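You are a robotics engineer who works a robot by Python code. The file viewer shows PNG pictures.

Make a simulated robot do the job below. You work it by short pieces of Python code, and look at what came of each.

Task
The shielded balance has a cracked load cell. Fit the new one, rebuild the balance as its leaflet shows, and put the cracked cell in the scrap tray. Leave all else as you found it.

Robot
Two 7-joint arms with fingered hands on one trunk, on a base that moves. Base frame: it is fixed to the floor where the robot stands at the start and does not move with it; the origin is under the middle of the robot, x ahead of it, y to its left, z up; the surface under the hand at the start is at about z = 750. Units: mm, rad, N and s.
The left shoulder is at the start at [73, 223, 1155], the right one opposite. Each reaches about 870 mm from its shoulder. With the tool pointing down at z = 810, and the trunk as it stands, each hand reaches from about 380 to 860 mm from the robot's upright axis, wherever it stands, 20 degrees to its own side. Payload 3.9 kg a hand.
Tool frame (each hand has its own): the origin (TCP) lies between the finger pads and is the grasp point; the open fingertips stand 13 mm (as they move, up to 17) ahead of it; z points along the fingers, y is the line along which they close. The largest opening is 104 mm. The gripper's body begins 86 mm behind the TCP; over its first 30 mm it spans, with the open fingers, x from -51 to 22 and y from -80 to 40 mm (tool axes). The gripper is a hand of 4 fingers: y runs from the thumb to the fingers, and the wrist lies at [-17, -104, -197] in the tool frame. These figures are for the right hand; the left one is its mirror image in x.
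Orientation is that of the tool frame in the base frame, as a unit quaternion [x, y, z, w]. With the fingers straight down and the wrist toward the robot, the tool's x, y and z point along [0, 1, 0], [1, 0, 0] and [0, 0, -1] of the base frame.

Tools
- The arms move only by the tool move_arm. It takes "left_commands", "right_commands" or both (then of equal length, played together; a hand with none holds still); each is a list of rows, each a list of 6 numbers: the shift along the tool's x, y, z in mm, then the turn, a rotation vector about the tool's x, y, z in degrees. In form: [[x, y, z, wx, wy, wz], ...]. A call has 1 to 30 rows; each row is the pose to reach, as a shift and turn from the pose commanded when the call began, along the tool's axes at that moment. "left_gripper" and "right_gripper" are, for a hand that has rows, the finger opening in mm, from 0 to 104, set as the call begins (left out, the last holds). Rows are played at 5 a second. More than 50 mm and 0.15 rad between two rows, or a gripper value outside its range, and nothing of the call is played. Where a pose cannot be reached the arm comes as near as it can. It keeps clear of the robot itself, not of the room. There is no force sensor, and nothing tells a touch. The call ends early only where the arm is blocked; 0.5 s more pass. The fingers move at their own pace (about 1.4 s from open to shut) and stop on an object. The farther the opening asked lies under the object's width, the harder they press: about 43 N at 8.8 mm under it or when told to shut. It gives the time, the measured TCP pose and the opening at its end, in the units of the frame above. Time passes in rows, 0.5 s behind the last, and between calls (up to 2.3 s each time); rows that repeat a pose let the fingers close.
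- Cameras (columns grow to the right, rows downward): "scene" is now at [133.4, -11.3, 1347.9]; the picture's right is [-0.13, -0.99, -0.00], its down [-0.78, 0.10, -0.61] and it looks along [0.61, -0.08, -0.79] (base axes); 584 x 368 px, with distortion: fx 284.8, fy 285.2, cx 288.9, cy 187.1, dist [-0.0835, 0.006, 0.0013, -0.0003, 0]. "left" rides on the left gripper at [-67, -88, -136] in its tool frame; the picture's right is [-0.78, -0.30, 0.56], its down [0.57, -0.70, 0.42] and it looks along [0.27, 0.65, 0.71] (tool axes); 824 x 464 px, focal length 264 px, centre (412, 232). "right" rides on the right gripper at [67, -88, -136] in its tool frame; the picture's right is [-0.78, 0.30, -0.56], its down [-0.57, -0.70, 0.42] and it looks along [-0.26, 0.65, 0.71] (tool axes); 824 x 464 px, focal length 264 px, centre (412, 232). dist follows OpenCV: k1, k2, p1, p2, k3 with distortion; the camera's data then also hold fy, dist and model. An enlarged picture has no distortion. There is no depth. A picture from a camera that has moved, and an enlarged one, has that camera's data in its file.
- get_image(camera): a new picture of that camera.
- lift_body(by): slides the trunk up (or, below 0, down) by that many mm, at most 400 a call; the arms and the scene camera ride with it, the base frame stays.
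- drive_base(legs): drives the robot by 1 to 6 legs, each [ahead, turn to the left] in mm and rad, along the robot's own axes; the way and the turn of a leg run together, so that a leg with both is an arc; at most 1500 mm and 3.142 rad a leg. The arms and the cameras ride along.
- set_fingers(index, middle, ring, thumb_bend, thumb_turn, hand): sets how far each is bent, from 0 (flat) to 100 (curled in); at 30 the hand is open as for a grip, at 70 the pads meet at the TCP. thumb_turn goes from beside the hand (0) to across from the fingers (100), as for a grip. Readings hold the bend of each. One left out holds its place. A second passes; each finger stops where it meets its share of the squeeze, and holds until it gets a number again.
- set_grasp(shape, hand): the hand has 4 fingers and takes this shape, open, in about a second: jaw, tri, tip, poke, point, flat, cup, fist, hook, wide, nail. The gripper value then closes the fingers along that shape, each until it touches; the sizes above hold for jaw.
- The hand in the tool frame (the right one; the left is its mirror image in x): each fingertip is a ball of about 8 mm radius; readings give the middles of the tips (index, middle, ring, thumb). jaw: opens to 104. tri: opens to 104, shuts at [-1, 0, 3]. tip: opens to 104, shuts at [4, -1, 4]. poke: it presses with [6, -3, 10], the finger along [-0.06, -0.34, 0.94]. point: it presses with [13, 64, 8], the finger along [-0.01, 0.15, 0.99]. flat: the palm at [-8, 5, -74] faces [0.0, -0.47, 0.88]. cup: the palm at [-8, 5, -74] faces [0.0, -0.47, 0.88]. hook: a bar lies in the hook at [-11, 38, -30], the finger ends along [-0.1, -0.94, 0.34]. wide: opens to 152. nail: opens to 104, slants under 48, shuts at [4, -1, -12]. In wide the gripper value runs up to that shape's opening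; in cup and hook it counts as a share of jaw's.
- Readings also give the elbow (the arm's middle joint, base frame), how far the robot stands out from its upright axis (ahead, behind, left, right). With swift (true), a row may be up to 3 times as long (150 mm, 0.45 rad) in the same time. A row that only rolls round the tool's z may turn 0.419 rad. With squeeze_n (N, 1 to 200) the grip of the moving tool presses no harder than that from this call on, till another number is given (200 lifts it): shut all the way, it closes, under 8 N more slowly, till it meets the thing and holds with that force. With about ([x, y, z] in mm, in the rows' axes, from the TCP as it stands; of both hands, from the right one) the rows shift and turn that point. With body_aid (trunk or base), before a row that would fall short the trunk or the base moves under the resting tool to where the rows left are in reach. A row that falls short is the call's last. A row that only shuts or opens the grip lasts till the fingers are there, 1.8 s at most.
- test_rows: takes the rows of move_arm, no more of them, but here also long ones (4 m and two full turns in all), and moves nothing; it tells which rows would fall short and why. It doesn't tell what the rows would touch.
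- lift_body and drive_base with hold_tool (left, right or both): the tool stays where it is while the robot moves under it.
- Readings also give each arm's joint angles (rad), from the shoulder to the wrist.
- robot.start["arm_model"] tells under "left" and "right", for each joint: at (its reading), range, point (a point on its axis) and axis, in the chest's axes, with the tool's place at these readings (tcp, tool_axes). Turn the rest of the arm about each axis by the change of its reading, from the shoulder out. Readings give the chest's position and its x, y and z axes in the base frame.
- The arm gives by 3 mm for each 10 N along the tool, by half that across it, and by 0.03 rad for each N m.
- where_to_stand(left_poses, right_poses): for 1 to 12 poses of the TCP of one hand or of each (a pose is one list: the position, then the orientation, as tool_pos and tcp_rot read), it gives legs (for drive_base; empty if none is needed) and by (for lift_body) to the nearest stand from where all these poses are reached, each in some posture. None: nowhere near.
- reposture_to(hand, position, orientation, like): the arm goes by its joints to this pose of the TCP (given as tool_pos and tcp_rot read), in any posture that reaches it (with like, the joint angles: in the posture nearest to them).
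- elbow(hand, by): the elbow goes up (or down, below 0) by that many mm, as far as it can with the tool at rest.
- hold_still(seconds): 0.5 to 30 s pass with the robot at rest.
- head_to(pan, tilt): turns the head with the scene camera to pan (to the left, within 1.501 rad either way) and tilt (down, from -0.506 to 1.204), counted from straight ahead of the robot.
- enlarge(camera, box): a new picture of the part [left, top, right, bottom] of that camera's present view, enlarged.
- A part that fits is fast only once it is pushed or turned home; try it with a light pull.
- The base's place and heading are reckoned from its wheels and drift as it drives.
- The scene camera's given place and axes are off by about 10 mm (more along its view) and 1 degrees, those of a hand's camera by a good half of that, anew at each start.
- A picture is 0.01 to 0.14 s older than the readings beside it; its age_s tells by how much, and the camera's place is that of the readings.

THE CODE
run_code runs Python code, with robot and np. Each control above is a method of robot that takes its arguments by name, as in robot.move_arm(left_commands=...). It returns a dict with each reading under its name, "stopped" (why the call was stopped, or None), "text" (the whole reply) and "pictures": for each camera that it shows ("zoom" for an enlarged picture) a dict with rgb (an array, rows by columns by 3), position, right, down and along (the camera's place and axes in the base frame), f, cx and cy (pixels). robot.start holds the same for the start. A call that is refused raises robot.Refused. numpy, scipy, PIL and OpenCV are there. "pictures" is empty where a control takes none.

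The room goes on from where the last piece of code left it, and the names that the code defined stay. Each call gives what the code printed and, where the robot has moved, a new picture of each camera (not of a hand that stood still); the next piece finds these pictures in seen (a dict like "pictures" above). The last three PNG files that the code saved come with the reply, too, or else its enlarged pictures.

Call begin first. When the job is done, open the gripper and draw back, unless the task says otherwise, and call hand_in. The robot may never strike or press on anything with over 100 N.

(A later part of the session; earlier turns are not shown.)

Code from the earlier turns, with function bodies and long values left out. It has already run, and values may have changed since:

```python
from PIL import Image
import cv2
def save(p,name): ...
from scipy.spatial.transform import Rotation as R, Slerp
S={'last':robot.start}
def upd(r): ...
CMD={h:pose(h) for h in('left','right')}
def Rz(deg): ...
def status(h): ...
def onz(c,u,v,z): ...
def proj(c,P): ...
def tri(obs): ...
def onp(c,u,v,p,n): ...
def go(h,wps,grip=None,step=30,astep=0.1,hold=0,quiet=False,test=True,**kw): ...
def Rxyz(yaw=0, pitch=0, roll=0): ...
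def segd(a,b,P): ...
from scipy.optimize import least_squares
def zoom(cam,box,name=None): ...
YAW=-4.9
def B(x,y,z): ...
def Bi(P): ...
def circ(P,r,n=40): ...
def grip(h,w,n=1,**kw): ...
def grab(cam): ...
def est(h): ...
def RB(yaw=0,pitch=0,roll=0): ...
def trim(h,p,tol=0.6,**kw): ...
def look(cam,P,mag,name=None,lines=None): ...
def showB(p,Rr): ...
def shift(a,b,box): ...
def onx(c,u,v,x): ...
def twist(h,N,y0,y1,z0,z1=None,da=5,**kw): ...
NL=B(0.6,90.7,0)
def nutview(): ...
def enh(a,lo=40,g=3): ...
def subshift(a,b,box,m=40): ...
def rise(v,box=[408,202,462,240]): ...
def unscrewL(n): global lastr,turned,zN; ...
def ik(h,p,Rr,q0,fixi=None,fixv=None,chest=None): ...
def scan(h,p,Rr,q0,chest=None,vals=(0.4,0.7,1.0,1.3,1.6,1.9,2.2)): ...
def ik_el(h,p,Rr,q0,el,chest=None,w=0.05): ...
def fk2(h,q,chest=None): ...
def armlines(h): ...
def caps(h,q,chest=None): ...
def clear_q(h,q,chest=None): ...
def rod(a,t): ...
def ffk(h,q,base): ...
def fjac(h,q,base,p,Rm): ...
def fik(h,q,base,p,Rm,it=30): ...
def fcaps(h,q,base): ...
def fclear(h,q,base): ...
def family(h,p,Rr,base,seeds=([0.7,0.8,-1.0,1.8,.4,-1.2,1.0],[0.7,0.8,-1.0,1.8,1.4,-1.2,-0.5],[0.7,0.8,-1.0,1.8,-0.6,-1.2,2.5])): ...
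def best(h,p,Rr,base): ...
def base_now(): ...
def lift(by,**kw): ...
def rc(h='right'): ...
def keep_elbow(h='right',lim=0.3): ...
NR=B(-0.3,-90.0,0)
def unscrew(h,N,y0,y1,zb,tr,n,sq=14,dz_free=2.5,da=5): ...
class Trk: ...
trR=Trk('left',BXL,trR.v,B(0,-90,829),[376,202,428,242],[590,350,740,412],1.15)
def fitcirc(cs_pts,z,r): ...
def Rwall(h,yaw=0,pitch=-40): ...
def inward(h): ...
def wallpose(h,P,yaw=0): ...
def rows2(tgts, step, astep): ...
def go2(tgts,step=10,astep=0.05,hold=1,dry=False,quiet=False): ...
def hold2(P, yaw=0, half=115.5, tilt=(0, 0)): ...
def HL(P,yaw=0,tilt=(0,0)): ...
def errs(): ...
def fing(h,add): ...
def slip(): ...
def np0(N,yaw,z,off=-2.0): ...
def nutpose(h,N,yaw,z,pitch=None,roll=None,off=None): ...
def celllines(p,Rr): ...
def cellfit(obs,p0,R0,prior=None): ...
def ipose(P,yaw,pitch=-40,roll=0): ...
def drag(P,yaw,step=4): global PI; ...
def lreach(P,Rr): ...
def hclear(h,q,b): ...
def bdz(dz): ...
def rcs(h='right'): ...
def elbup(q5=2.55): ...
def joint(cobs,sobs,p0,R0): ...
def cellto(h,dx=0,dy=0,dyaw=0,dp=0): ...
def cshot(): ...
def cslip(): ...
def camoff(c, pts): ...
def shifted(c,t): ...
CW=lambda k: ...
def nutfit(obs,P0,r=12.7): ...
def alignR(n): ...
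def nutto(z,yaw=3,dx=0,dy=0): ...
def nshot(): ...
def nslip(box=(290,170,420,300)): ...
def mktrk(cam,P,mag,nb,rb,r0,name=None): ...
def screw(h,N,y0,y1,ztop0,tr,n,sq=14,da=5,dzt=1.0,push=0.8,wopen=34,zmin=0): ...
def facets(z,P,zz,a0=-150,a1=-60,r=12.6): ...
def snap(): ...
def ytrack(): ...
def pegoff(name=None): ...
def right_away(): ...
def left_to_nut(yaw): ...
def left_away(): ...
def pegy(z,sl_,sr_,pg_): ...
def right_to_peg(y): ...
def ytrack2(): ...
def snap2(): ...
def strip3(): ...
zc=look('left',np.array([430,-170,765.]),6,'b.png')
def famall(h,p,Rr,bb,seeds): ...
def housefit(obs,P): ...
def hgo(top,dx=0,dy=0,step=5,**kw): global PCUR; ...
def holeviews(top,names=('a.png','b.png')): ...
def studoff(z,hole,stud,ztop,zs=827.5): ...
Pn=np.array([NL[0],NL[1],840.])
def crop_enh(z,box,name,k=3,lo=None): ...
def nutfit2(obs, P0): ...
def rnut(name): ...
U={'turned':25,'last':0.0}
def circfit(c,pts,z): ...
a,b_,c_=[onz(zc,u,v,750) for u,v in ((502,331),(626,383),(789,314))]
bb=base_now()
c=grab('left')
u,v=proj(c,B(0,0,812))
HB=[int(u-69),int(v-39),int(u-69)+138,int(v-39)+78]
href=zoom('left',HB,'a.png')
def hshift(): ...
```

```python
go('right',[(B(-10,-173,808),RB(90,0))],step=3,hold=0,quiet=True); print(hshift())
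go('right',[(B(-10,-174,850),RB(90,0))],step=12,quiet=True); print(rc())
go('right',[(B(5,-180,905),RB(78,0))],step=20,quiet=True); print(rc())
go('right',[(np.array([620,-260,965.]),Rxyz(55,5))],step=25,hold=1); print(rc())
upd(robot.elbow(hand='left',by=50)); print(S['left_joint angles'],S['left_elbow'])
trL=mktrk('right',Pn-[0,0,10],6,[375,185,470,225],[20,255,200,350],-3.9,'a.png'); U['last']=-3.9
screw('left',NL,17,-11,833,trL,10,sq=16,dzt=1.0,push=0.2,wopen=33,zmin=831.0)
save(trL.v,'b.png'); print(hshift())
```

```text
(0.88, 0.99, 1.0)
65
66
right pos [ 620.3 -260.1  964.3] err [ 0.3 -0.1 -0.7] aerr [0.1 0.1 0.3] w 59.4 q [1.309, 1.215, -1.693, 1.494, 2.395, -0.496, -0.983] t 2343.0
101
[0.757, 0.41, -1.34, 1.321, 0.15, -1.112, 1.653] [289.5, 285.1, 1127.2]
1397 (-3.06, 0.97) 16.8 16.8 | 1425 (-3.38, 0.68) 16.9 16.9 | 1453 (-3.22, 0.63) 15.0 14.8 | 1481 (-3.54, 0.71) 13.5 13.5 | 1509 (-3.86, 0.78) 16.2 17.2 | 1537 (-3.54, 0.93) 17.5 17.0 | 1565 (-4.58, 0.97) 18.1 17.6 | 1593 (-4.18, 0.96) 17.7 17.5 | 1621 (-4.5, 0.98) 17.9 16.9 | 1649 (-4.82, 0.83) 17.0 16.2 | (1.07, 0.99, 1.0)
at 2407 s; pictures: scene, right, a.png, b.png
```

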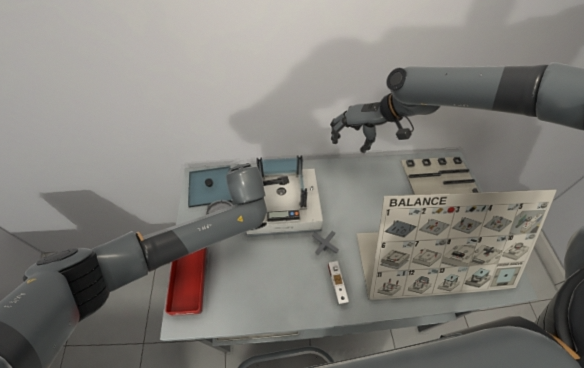

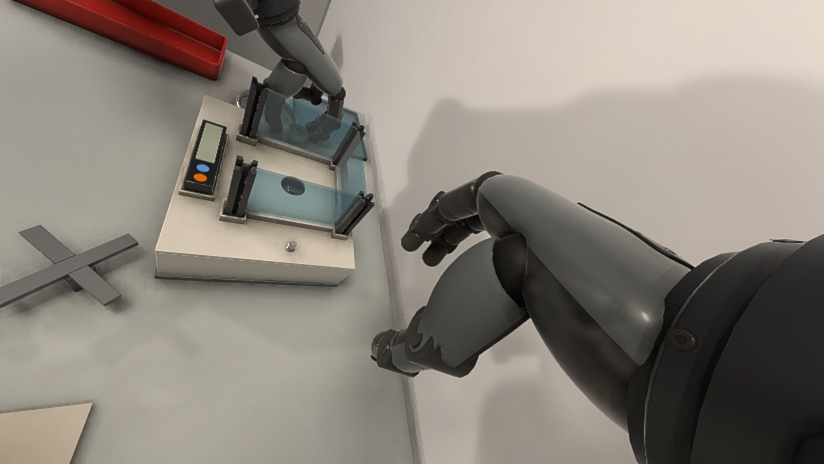

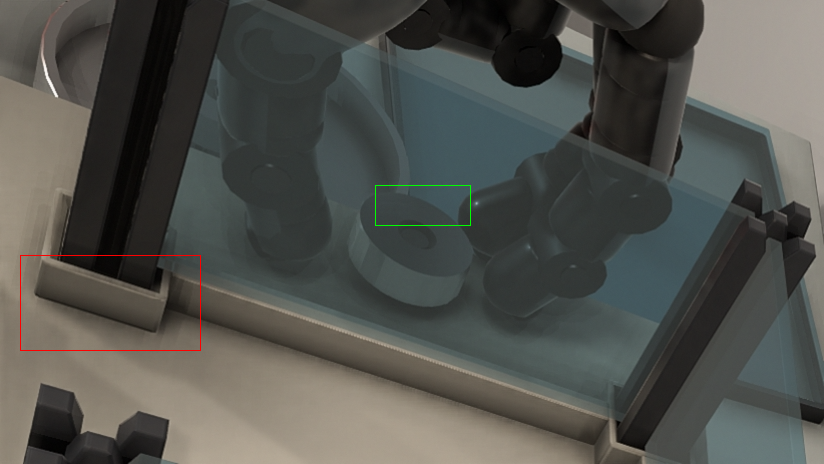

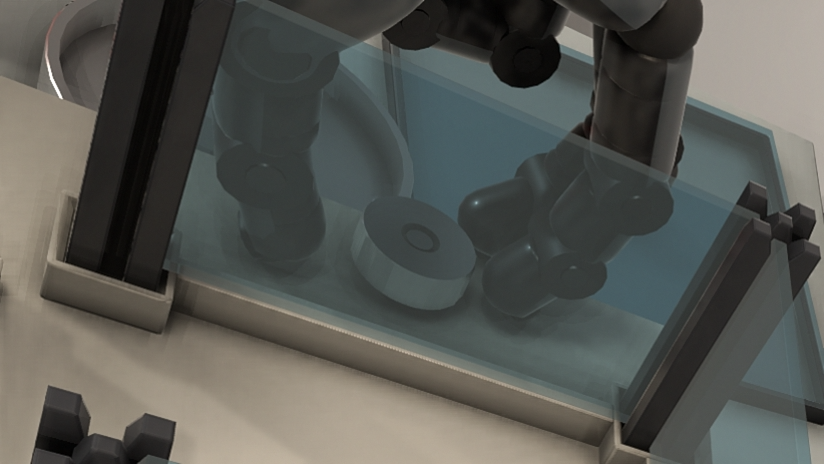

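```python
def unroll(z,P,a0,a1,r=12.2,zs=(-9.5,-2.5)):
    g=cv2.cvtColor(np.ascontiguousarray(z['rgb']),cv2.COLOR_RGB2GRAY).astype(np.float32)
    an=np.radians(np.arange(a0,a1,0.25)); out=[]
    for dz in np.linspace(zs[1],zs[0],14):
        uv=np.array([proj(z,np.array(P)+[r*np.cos(a),r*np.sin(a),dz]) for a in an]).astype(np.float32)
        out.append(cv2.remap(g,uv[None,:,0]-0.5,uv[None,:,1]-0.5,cv2.INTER_CUBIC)[0])
    m=np.mean(out,0); d=np.abs(np.convolve(m,[1,1,1,0,0,0,0,0,-1,-1,-1],'same')); d[:6]=0; d[-6:]=0
    im=np.vstack([np.tile(np.clip((m-m.min())/(np.ptp(m)+1e-6)*255,0,255),(16,1)),np.tile(np.clip(d/(np.percentile(d,97)+1e-6)*255,0,255),(8,1)),np.zeros((3,len(m)))])
    return im.astype(np.uint8)
def nutstrip(tr,uv,ztop,a0,a1):
    z=zoom(tr.cam,tr.box); b=subshift(tr.ref,z,tr.rb); P=onz(z,uv[0]+b[0],uv[1]+b[1],ztop); return unroll(z,P,a0,a1)
def tighten(h,N,y0,y1,z,tr,uv,arc,sq,n,k=4,ztop=828):
    cols=[]
    for i in range(n):
        col=[nutstrip(tr,uv,ztop,*arc)]; grip(h,0,squeeze_n=sq); y=y0
        for j in range(k):
            y2=y0+(y1-y0)*(j+1)/k; twist(h,N,y,y2,z,z,hold=1,da=3.6); y=y2; col.append(nutstrip(tr,uv,ztop,*arc))
        w=S[h+'_width']; grip(h,33); twist(h,N,y1,y0,z+0.3,hold=1,da=7); U['turned']+=abs(y1-y0); print(w,end=' ')
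        if h=='right':
            c1=rc(h); print('rc',c1,end=' ')
            if c1<25: upd(robot.elbow(hand=h,by=-8))
            assert c1>18
        cols.append(np.vstack(col+[np.full((8,col[0].shape[1]),128,np.uint8)]))
    return cv2.resize(np.vstack(cols),None,fx=1.6,fy=1.3)
im=tighten('left',NL,17,-11,830.8,trL,(418,235),(-150,-70),20,6); Image.fromarray(im).save('a.png'); print(hshift())
```

```text
18.4 15.4 17.3 17.4 17.9 15.2 (1.07, 0.99, 1.0)
at 2455 s; pictures: scene, a.png
```

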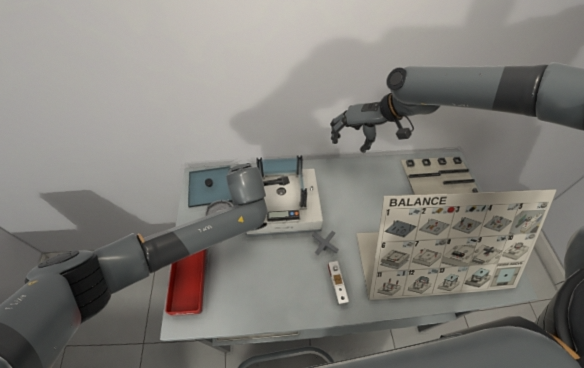

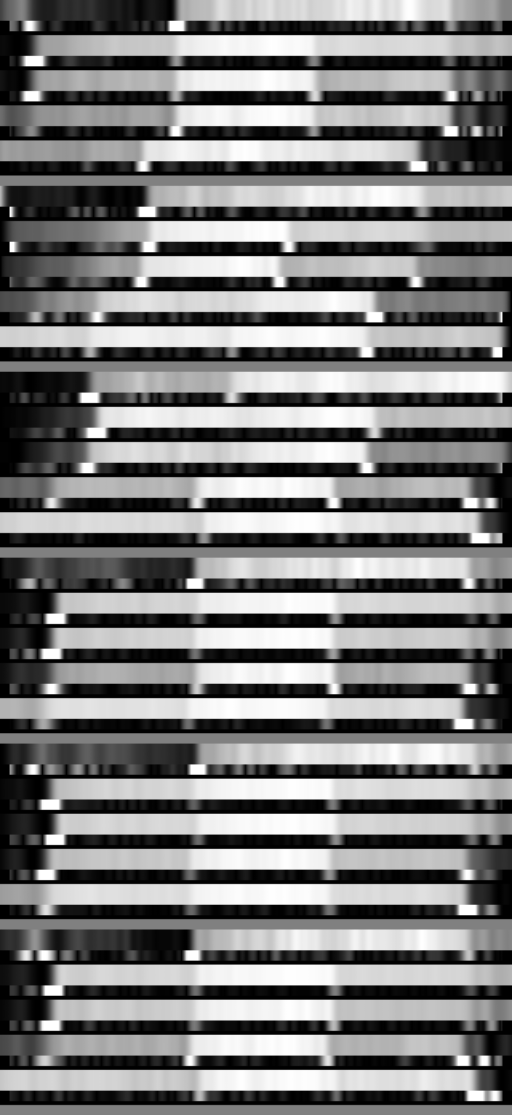

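```python
im=tighten('left',NL,17,-11,830.6,trL,(418,235),(-150,-70),28,3); Image.fromarray(im).save('a.png'); print(hshift())
zr=rnut('b.png')
```

```text
8.8 14.9 16.0 (1.06, 0.99, 1.0)
at 2479 s; pictures: scene, a.png, b.png
```

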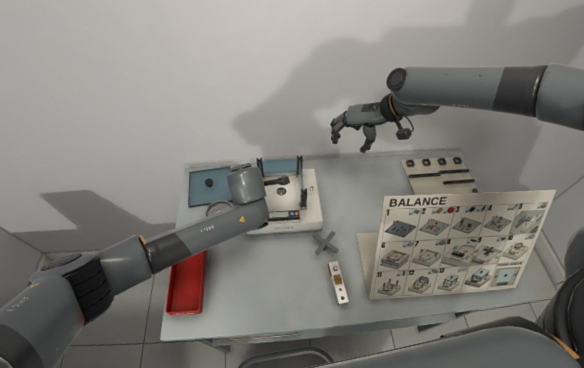

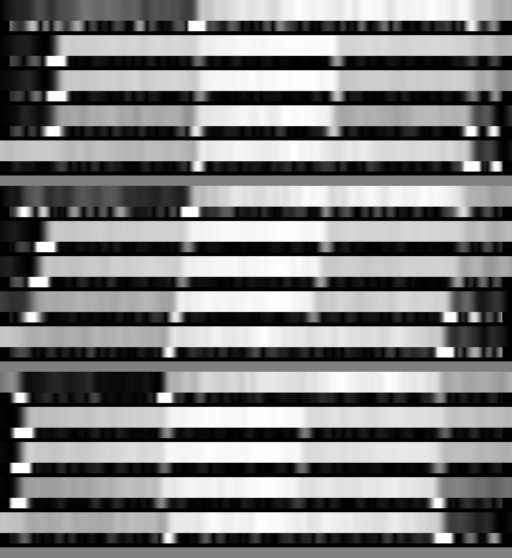

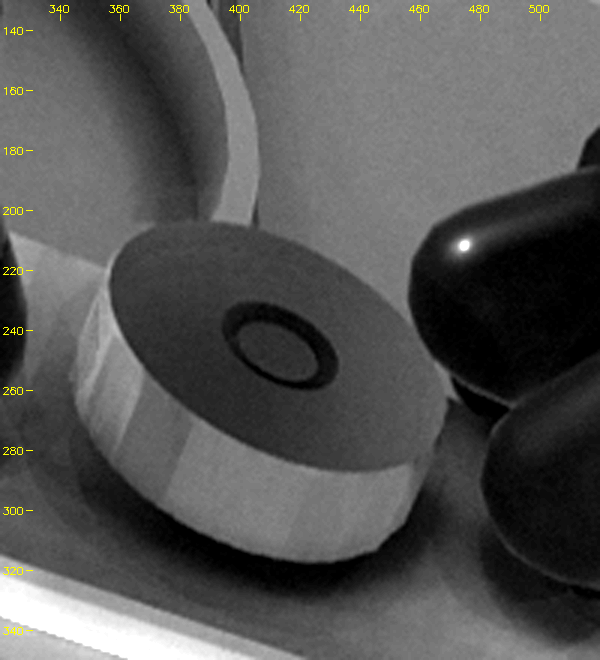

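```python
print(trR.cam,trR.box)
go('left',[nutpose('left',NL,8,834),nutpose('left',NL,8,870),(B(0,125,930),RB(0,2)),(np.array([470,300,980.]),Rxyz(-20,5))],step=20)
go('right',[(np.array([590,-120,1000.]),Rxyz(35,3)),(np.array([580,40,980.]),RB(25,1))],step=30,grip=32); print(rc(),S['right_elbow'])
go('right',[(np.array([582,121,930.]),RB(25,1))],step=25); print(rc(),S['right_elbow'])
SHP=np.array([B(sx*57+dx,sy*57+dy,z) for sx in(-1,1) for sy in(-1,1) for dx in(-9,9) for dy in(-9,9) for z in (897,870,840)])
def shclear(h,q=None): 
    q=np.array(S[h+'_joint angles']) if q is None else q
    return [(n,int(segd(a,bb_,SHP)-r)) for n,a,bb_,r in fcaps(h,q,base_now())]
q=np.array(S['right_joint angles'])
for z in (930,850,771):
    q,_=fik('right',q,base_now(),np.array([582,121,z]),RB(25,1).as_matrix(),30); print(z,None if q is None else (q.round(2),shclear('right',q),int(fclear('right',q,base_now()))))
```

```text
left [493, 131, 631, 209]
left pos [467.1 299.6 980.1] err [-2.9 -0.4  0.1] aerr [ 0.4 -0.2  0. ] w 33.9 q [0.246, 1.754, -0.983, 2.246, 0.241, -0.335, 1.253] t 2483.7
right pos [581.5  42.3 978.8] err [ 1.5  2.3 -1.2] aerr [-0.4  0.1  0. ] w 32.1 q [0.787, 0.48, -1.08, 1.719, 0.382, -1.211, 0.96] t 2487.7
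82 [299.0, -299.4, 1146.3]
right pos [583.5 123.2 930.7] err [1.5 2.2 0.7] aerr [-0.3  0.   0.2] w 32.1 q [0.838, 0.22, -1.173, 1.4, 0.29, -1.121, 1.03] t 2489.0
99 [308.0, -227.8, 1134.7]
930 (array([ 0.83,  0.23, -1.17,  1.41,  0.29, -1.12,  1.03]), [('upper', 277), ('elb', 208), ('fore', 187), ('barrel', 189), ('wrist', 141), ('palm', 127), ('cam', 213)], 98)
850 (array([ 0.78,  0.15, -1.25,  1.18,  0.2 , -0.92,  1.09]), [('upper', 271), ('elb', 189), ('fore', 125), ('barrel', 122), ('wrist', 75), ('palm', 76), ('cam', 152)], 98)
771 (array([ 0.76, -0.01, -1.33,  0.79,  0.14, -0.67,  1.16]), [('upper', 271), ('elb', 181), ('fore', 81), ('barrel', 62), ('wrist', 38), ('palm', 48), ('cam', 105)], 120)
at 2489 s; pictures: scene, right, left
```

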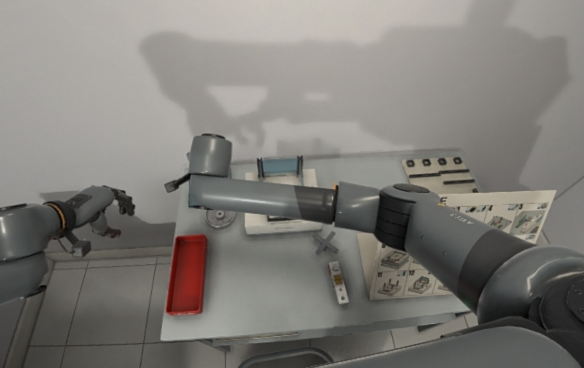

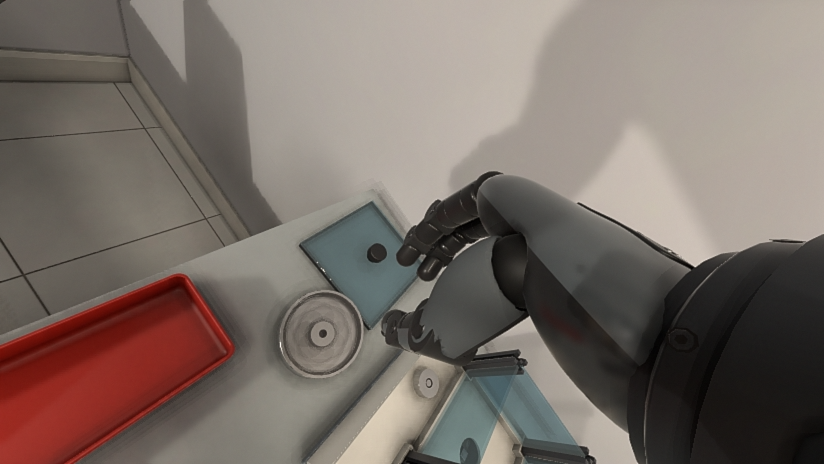

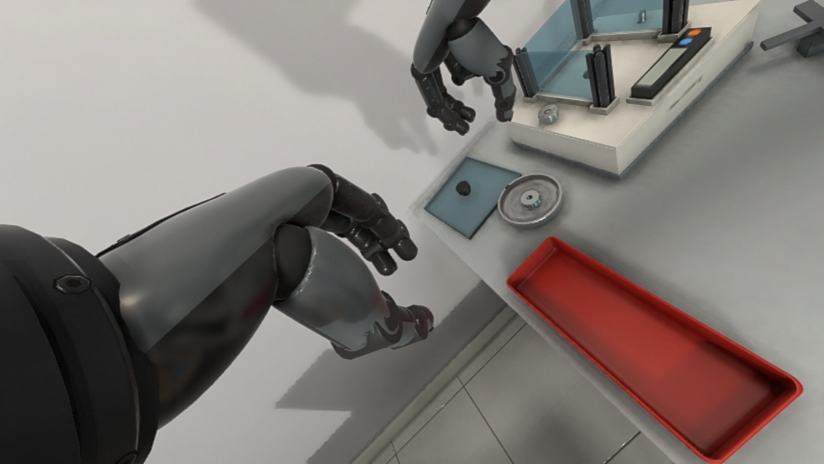

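```python
RN2=RB(25,1)
go('right',[(np.array([580,120,860.]),RN2),(np.array([580,120,815.]),RN2)],step=15,hold=1); print(shclear('right'),rc())
N2=np.array([580,121.5,769.])
zr=look('right',N2,4,'a.png',[circ(N2,12.5),circ(N2,4.3)]); zl=look('left',N2,6,'b.png',[circ(N2,12.5),circ(N2,4.3)])
```

```text
right pos [580.9 119.9 815.9] err [ 0.9 -0.1  0.9] aerr [-0.3  0.   0.2] w 32.1 q [0.756, 0.096, -1.278, 1.044, 0.168, -0.831, 1.107] t 2491.2
[('upper', 270), ('elb', 184), ('fore', 103), ('barrel', 95), ('wrist', 53), ('palm', 57), ('cam', 128)] 105
at 2491 s; pictures: scene, right, a.png, b.png
```

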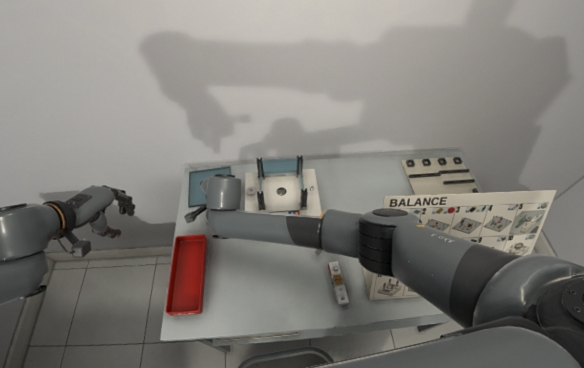

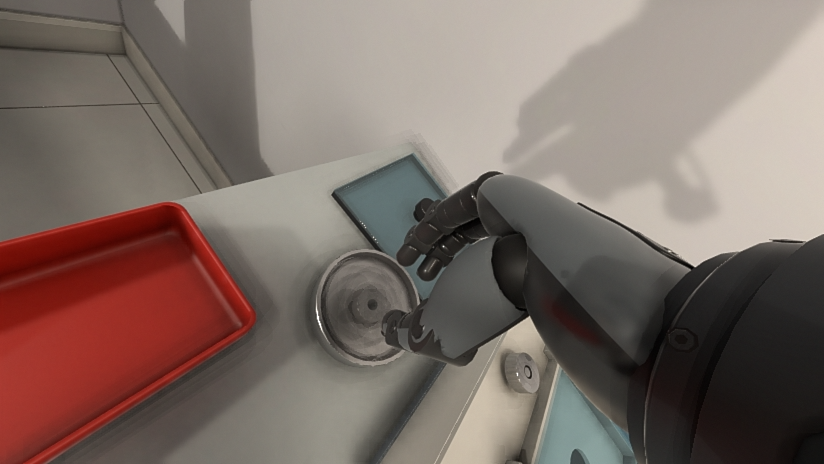

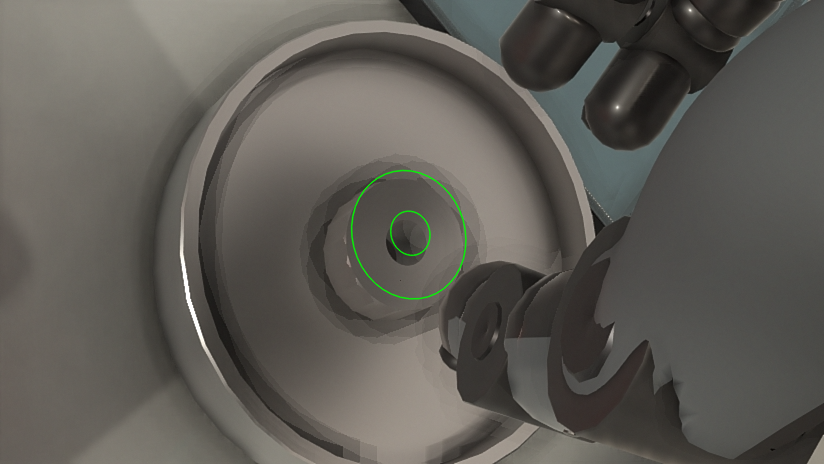

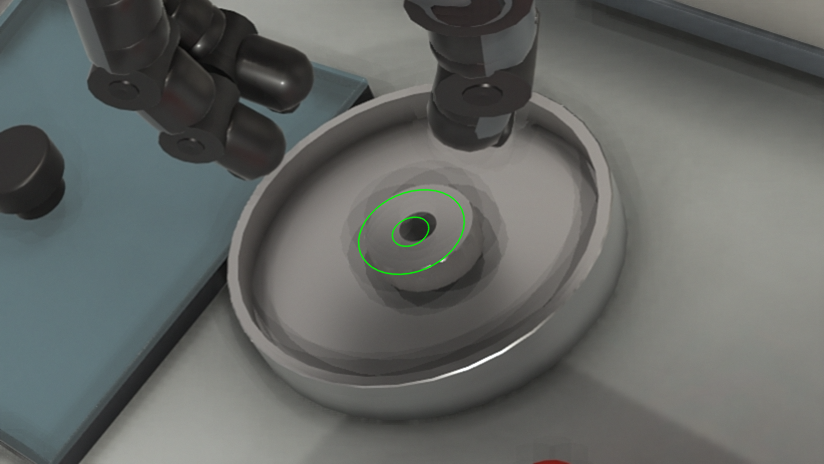

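```python
N2=onz(zr,406,243,769); print(N2,tri([(zr,406,243),(zl,418,226)]))
T=N2+Rz(YAW+25).apply([2,0,0]); e=est('right')[0]-CMD['right'][0]
go('right',[(np.array([T[0]-e[0],T[1]-e[1],785.]),RN2)],step=8,hold=1,grip=32); trim('right',np.array([T[0],T[1],785.]))
p0=CMD['right'][0].copy(); go('right',(p0+[0,0,-13.5],None),step=3,hold=1); print(est('right')[0]-T,shclear('right'))
zr=look('right',N2,4,'a.png',[circ(N2,12.5),circ(N2,4.3)])
```

```text
[577.87 120.75 769.  ] (array([575.04, 121.79, 774.7 ]), array([0.38, 0.38]))
right pos [578.4 122.  785.1] err [-0.65  0.37  0.1 ] aerr [-0.4  0.1  0.1] w 32.1 q [0.754, 0.035, -1.321, 0.895, 0.145, -0.735, 1.152] t 2492.4
trim left over [-0.96 -1.39 -0.57]
right pos [579.2 120.3 771. ] err [-0.85 -0.74 -0.48] aerr [-0.2 -0.   0.3] w 32.1 q [0.752, -0.005, -1.332, 0.805, 0.134, -0.681, 1.162] t 2494.3
[-0.76 -0.45  2.01] [('upper', 270), ('elb', 181), ('fore', 84), ('barrel', 63), ('wrist', 40), ('palm', 49), ('cam', 107)]
at 2494 s; pictures: scene, right, a.png
```

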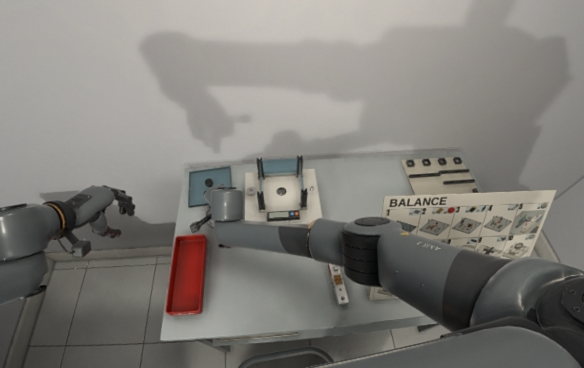

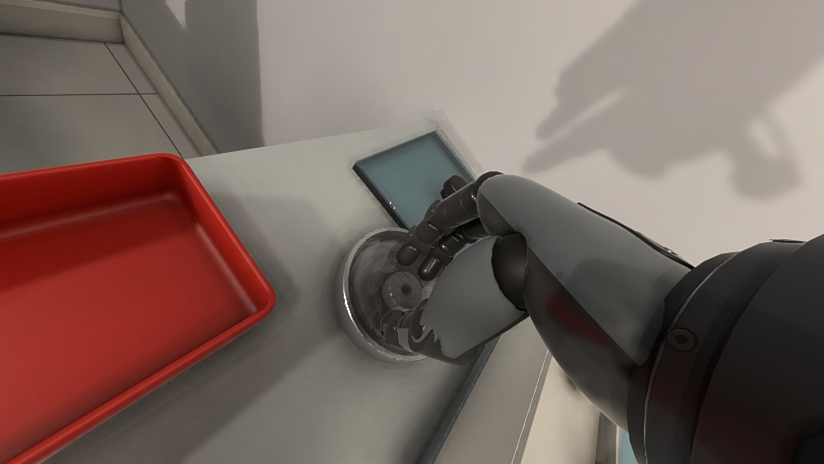

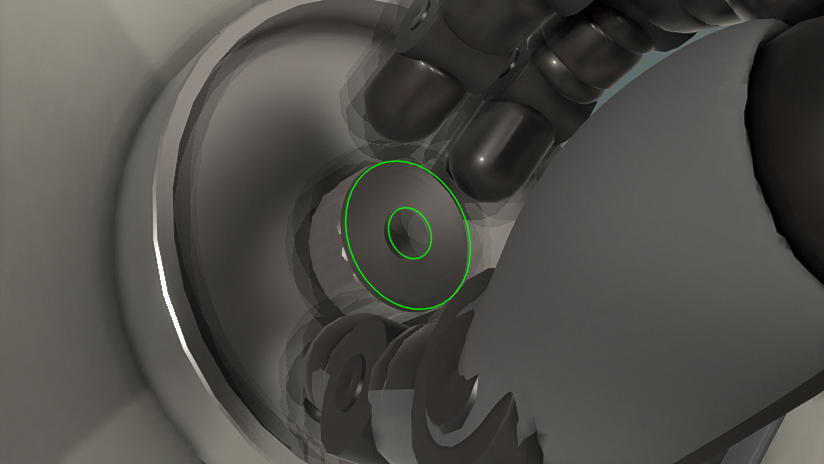

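```python
grip('right',0,squeeze_n=13); status('right')
go('right',(p0+[0,0,12],None),step=4,hold=1)
zr=look('right',N2+[0,0,25],5,'a.png')
go('right',[(np.array([580,120,935.]),RB(15,2))],step=15); print(S['chest position'])
for dz in (0,22,45):
    bb=bdz(dz)
    for yaw in (-17,9):
        fr=family('right',*nutpose('right',NR,yaw,831),bb); RNGq=sorted(fr,key=lambda q:q[1])
        print(dz,yaw,[(round(float(q[1]),2),int(fclear('right',q,bb))) for q in RNGq[:10:2]])
```

```text
right pos [578.  121.6 772. ] err [-2.05  0.56  0.52] aerr [-0.2  0.1  0.1] w 17.9 q [0.75, -0.002, -1.332, 0.813, 0.131, -0.686, 1.164] t 2496.1
right pos [578.4 120.1 798. ] err [-1.65 -0.94  1.02] aerr [-0.3  0.   0.3] w 16.4 q [0.749, 0.063, -1.299, 0.962, 0.147, -0.777, 1.131] t 2497.9
right pos [578.7 119.  933.3] err [-1.3 -1.  -1.7] aerr [-0.   0.2 -0. ] w 17.2 q [0.799, 0.176, -1.155, 1.401, 0.171, -1.237, 1.19] t 2500.4
[0.3, -0.2, 1315.9]
0 -17 [(0.21, 67), (0.36, 49), (0.5, 35), (0.59, 36), (0.62, 24)]
0 9 [(0.2, 48), (0.36, 33), (0.51, 19), (0.64, 8), (0.75, 0)]
22 -17 [(0.19, 71), (0.34, 54), (0.47, 40), (0.58, 29), (0.59, 35)]
22 9 [(0.18, 48), (0.34, 36), (0.48, 23), (0.61, 11), (0.7, 1)]
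45 -17 [(0.17, 75), (0.31, 59), (0.44, 45), (0.53, 37), (0.54, 34)]
45 9 [(0.16, 48), (0.31, 40), (0.45, 26), (0.57, 15), (0.65, 3)]
at 2500 s; pictures: scene, right, a.png
```

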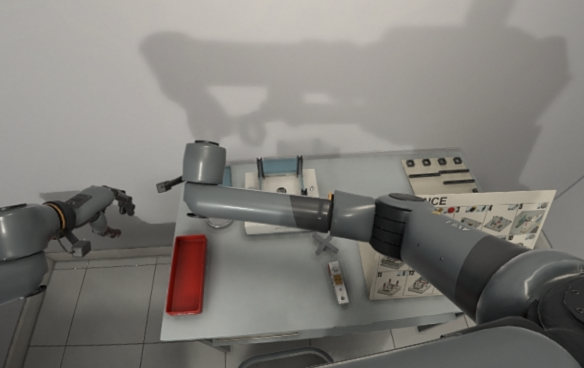

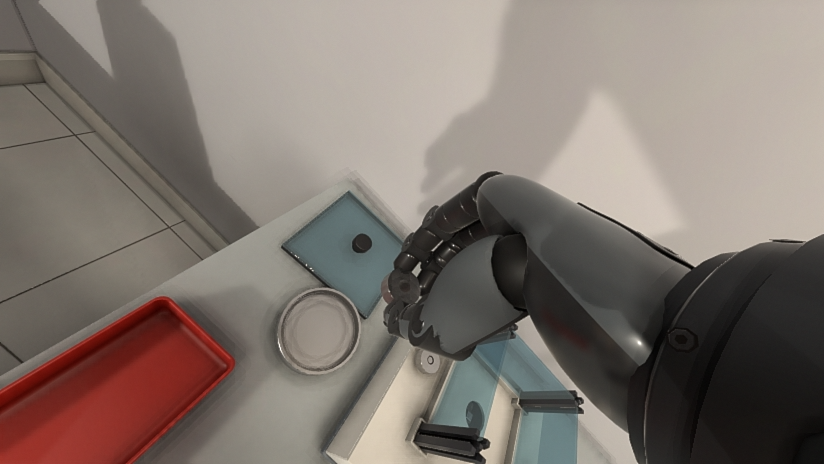

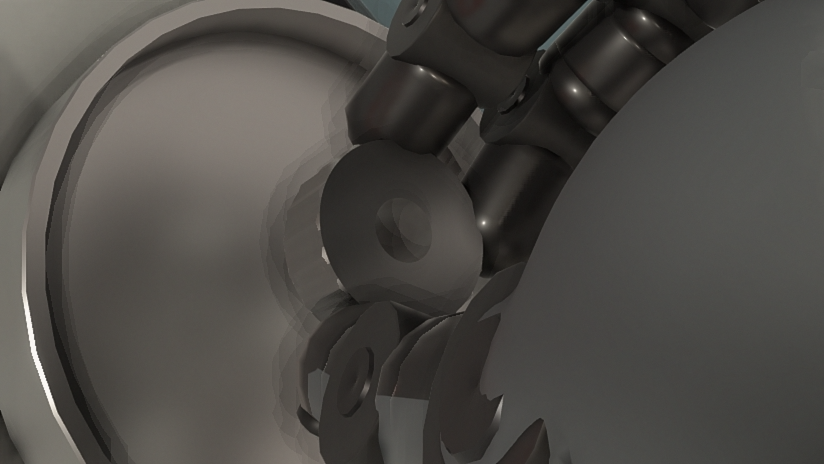

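```python
def elblow(q2=0.26):
    for k in range(4):
        if S['right_joint angles'][1]<=q2: break
        upd(robot.elbow(hand='right',by=-12 if S['right_joint angles'][1]<q2+0.1 else -25))
for y in (40,-30,-95):
    go('right',[(B(0,y,935) ,RB(5,2,1.5))],step=20,quiet=True); elblow(0.3); print(y,rc(),S['right_joint angles'])
go('left',[(np.array([540,200,970.]),Rxyz(-30,8)),(np.array([600,100,950.]),Rxyz(-40,12))],step=30,hold=1)
for z in (905,880,855):
    go('right',[nutpose('right',NR,5,z)],step=10,hold=1,quiet=True); elblow(0.26); print(z,rcs(),S['right_joint angles'])
    assert rc()>22
status('right')
Pn=np.array([NR[0],NR[1],840.])
zr=look('right',Pn,6,'a.png'); zl=look('left',Pn,6,'b.png')
```

```text
40 82 [0.442, 0.276, -0.761, 1.623, -0.009, -1.276, 0.93]
-30 94 [0.267, 0.211, -0.515, 1.712, -0.058, -1.257, 0.649]
-95 77 [0.175, 0.197, -0.342, 1.784, -0.012, -1.241, 0.45]
left pos [596.9 103.1 947.4] err [-3.1  3.1 -2.6] aerr [ 0.1 -0.3 -0.1] w 33.9 q [0.775, 1.047, -1.271, 1.833, 0.552, -0.428, 0.714] t 2510.7
905 [('upper', 180), ('elb', 93), ('fore', 64), ('barrel', 87), ('wrist', 88), ('palm', 111), ('cam', 131)] [0.175, 0.241, -0.403, 1.71, -0.01, -1.154, 0.525]
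880 [('upper', 184), ('elb', 93), ('fore', 59), ('barrel', 72), ('wrist', 76), ('palm', 110), ('cam', 121)] [0.159, 0.234, -0.412, 1.656, -0.028, -1.086, 0.534]
855 [('upper', 186), ('elb', 92), ('fore', 55), ('barrel', 59), ('wrist', 65), ('palm', 113), ('cam', 115)] [0.15, 0.225, -0.422, 1.585, -0.045, -1.012, 0.546]
right pos [ 589.2 -160.7  853.9] err [-1.58 -0.05 -1.1 ] aerr [-0.2  0.2  0.2] w 16.2 q [0.15, 0.225, -0.422, 1.585, -0.045, -1.012, 0.546] t 2514.0
at 2514 s; pictures: scene, right, left, a.png, b.png
```

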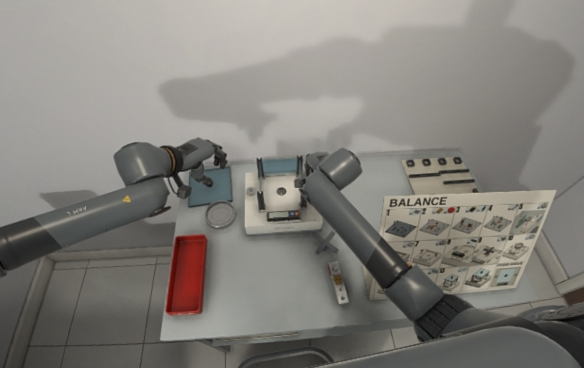

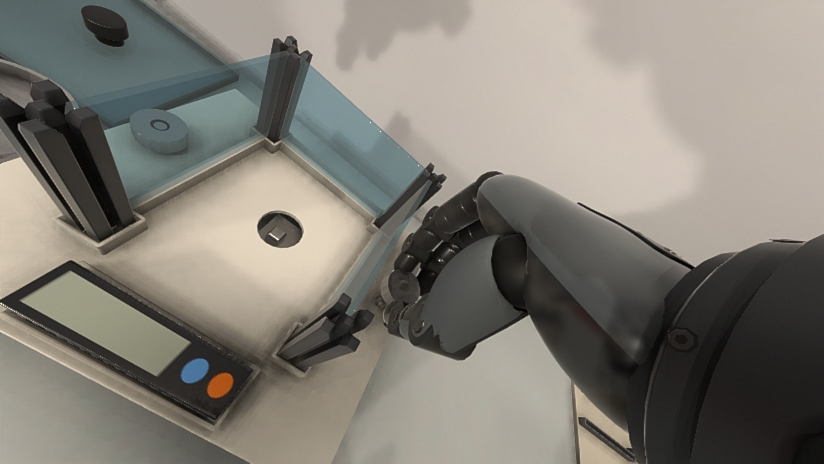

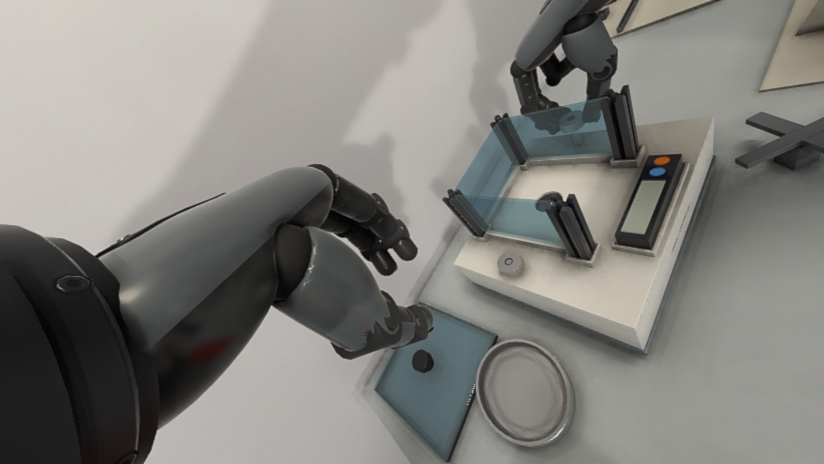

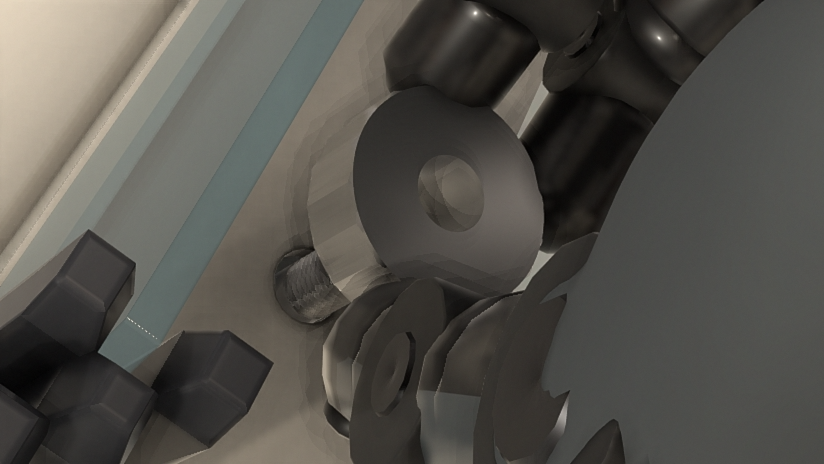

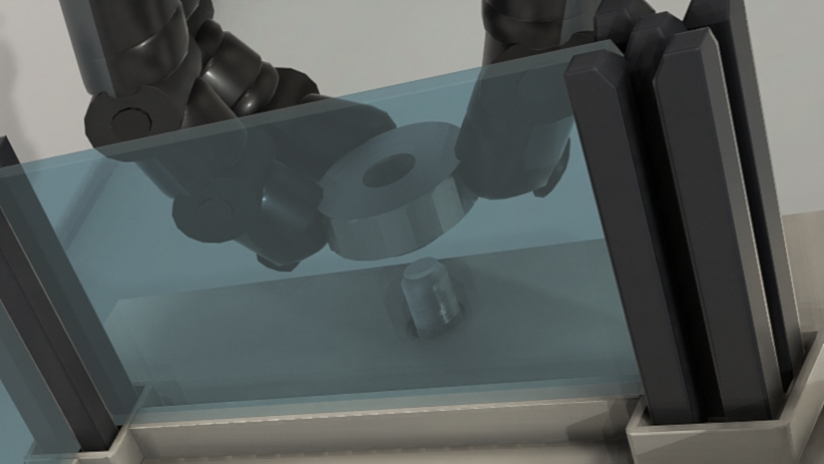

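```python
go('right',[nutpose('right',NR,5,866)],step=5,hold=2); print(rc())
Pn=np.array([NR[0],NR[1],846.])
zr=look('right',Pn,6); zl=look('left',Pn,6)
crop_enh(zr,[250,60,610,350],'a.png',3); crop_enh(zl,[290,90,500,370],'b.png',4)
```

```text
right pos [ 589.7 -161.3  865.9] err [-1.08 -0.65 -0.1 ] aerr [-0.2  0.1  0. ] w 16.2 q [0.154, 0.229, -0.415, 1.614, -0.038, -1.044, 0.539] t 2515.0
56
at 2515 s; pictures: scene, right, a.png, b.png
```

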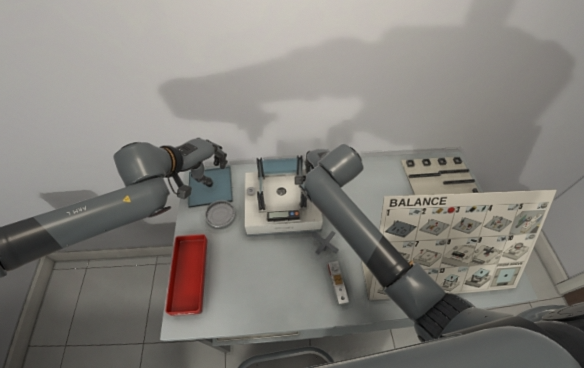

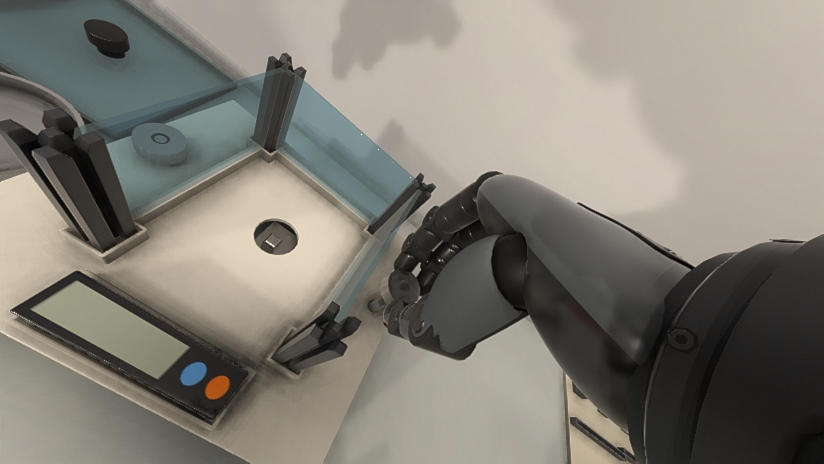

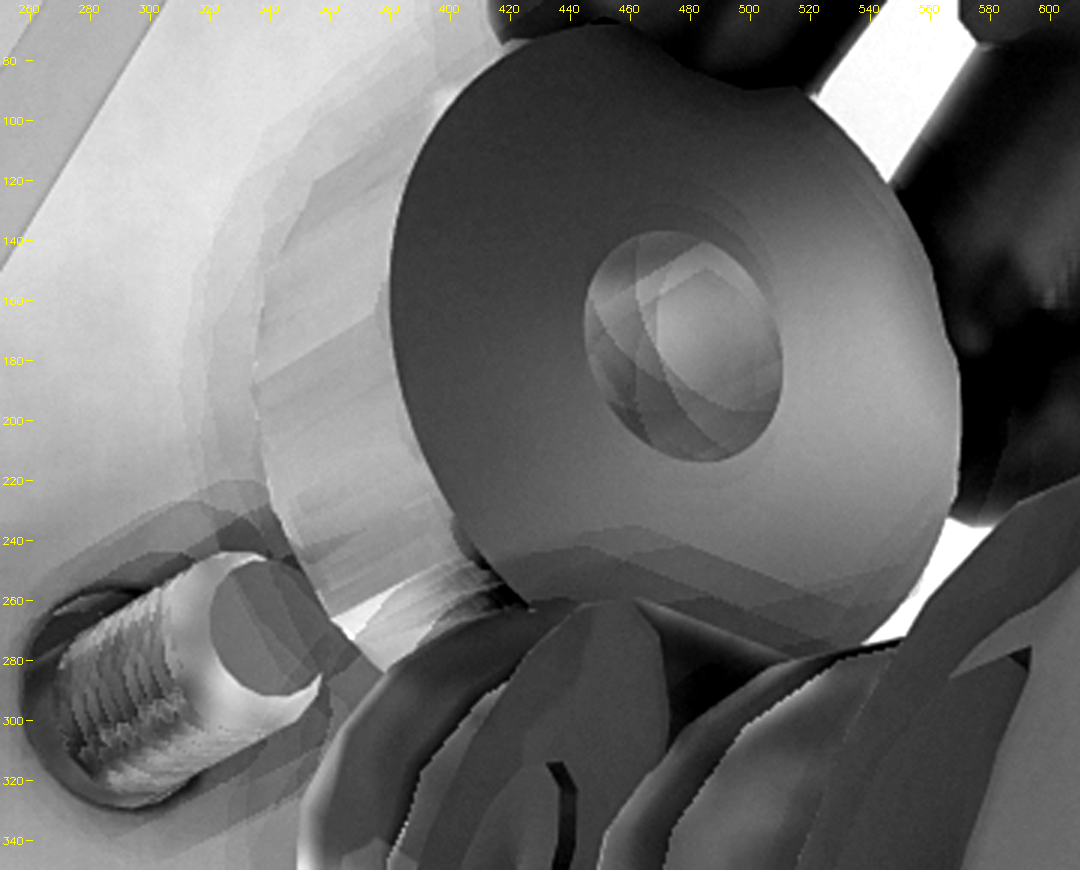

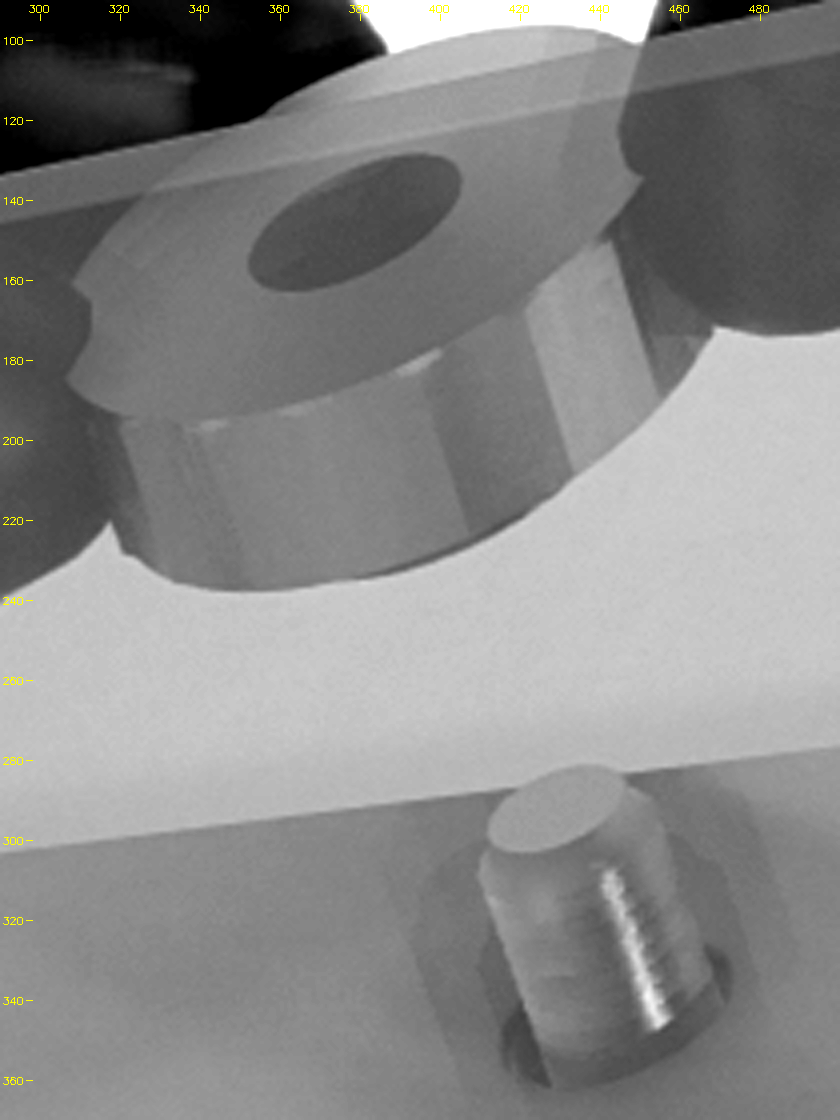

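```python
SR=B(-0.3,-90,827.5)
cR=lambda L:[(250+x/3,60+y/3) for x,y in L]; cL=lambda L:[(290+x/4,90+y/4) for x,y in L]
tl,_=camoff(zl,[(SR,429,292)]); tr_,_=camoff(zr,[(SR,339.7,269.3)]); print(tl,tr_)
l2,r2=shifted(zl,tl),shifted(zr,tr_)
def nutfit3(obs,P0,zprior=None):
    def f(x):
        P=P0+x[:3]; n=Rz(YAW).apply([x[3],x[4],1]); n/=np.linalg.norm(n); o=[]
        for c,k,pts in obs:
            Q=P-n*x[7] if k=='bot' else P; r={'hole':x[5],'top':x[6],'bot':x[6]}[k]
            o+=[np.linalg.norm(onp(c,u,v,Q,n)-Q)-r for u,v in pts]
        return np.r_[o,(x[7]-11)*0.2,0 if zprior is None else (P[2]-zprior)*0.3]
    s=least_squares(f,np.r_[np.zeros(5),4.5,12.3,11],loss='soft_l1',f_scale=0.3); x=s.x
    print('res',f(x).round(1).tolist()); n=Rz(YAW).apply([x[3],x[4],1]); n/=np.linalg.norm(n)
    print('nut top B',Bi(P0+x[:3]).round(1),'lean',np.degrees(x[3:5]).round(1),'radii,h',x[5:].round(2)); return P0+x[:3],n
obs=[(r2,'hole',cR([(584,322),(783,372),(665,231),(703,462)])),(r2,'top',cR([(390,290),(440,120),(525,40),(600,24),(810,93),(890,185),(961,400),(945,525),(870,640),(530,607),(455,515),(410,420)])),(r2,'bot',cR([(254,385),(265,265),(315,180),(270,490),(330,615)])),
 (l2,'hole',cL([(248,262),(462,187),(418,153),(292,292)])),(l2,'top',cL([(555,26),(640,44),(385,57),(270,108),(150,195),(72,283),(66,378),(140,416),(300,404),(440,348),(530,290),(643,178)])),(l2,'bot',cL([(180,583),(260,591),(400,570),(520,520),(620,440),(715,330)]))]
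Pt,n=nutfit3(obs,B(0,-90,864)); print('hand',Bi(est('right')[0]),Bi(CMD['right'][0]))
print(Bi(tri([(r2,477.8,175.5),(l2,378.8,145.8)])[0]))
```

```text
[ 1.3  -1.51  2.56] [0.56 0.37 0.16]
res [0.0, -0.0, -0.2, 0.1, -0.0, -0.1, 0.0, -0.2, 0.0, -0.0, -0.0, 0.0, 0.1, 0.2, 0.1, 0.1, -0.1, 0.2, 0.2, -0.0, 0.0, 0.1, -0.1, 0.0, 0.0, -0.1, 0.0, 0.0, 0.1, -0.1, 0.1, 0.1, -0.1, 0.1, 0.0, -0.2, -0.2, -0.1, -0.2, 0.2, 0.3, -0.5, -0.1, -0.2, 0.0]
nut top B [ -2.  -87.5 865.3] lean [-0.6 -1. ] radii,h [ 4.39 12.58 10.1 ]
hand [  0.06 -90.12 866.12] [  1.19 -89.87 866.  ]
[ -1.95 -87.53 865.15]
at 2515 s; pictures: none, as the robot has not moved
```

```python
pc,Rc=CMD['right']; E0=est('right')[0]-pc; Rn=R.from_rotvec(0.8*alignR(n).as_rotvec())*Rz(YAW+5)
INN=(Rc.inv().apply(Pt-pc),Rc.inv()*Rn); print(INN[0],E0); AXN=SR.copy()
go('right',[nutto(850,5),nutto(840.5,5)],step=4,hold=2); print(Bi(est('right')[0])-Bi(CMD['right'][0]),rc())
Pn=np.array([NR[0],NR[1],832.])
zr=look('right',Pn,6); zl=look('left',Pn,6)
crop_enh(zr,[250,60,610,350],'a.png',3); crop_enh(zl,[300,120,510,330],'b.png',4)
```

```text
[ 2.64 -2.95  0.7 ] [-1.15 -0.16  0.12]
right pos [ 591.7 -162.6  841.6] err [-0.52  0.69  0.36] aerr [0.3 0.2 0.1] w 16.2 q [0.162, 0.22, -0.422, 1.534, -0.047, -0.986, 0.545] t 2516.9
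[-0.44  0.95 -0.18] 51
at 2517 s; pictures: scene, right, a.png, b.png
```

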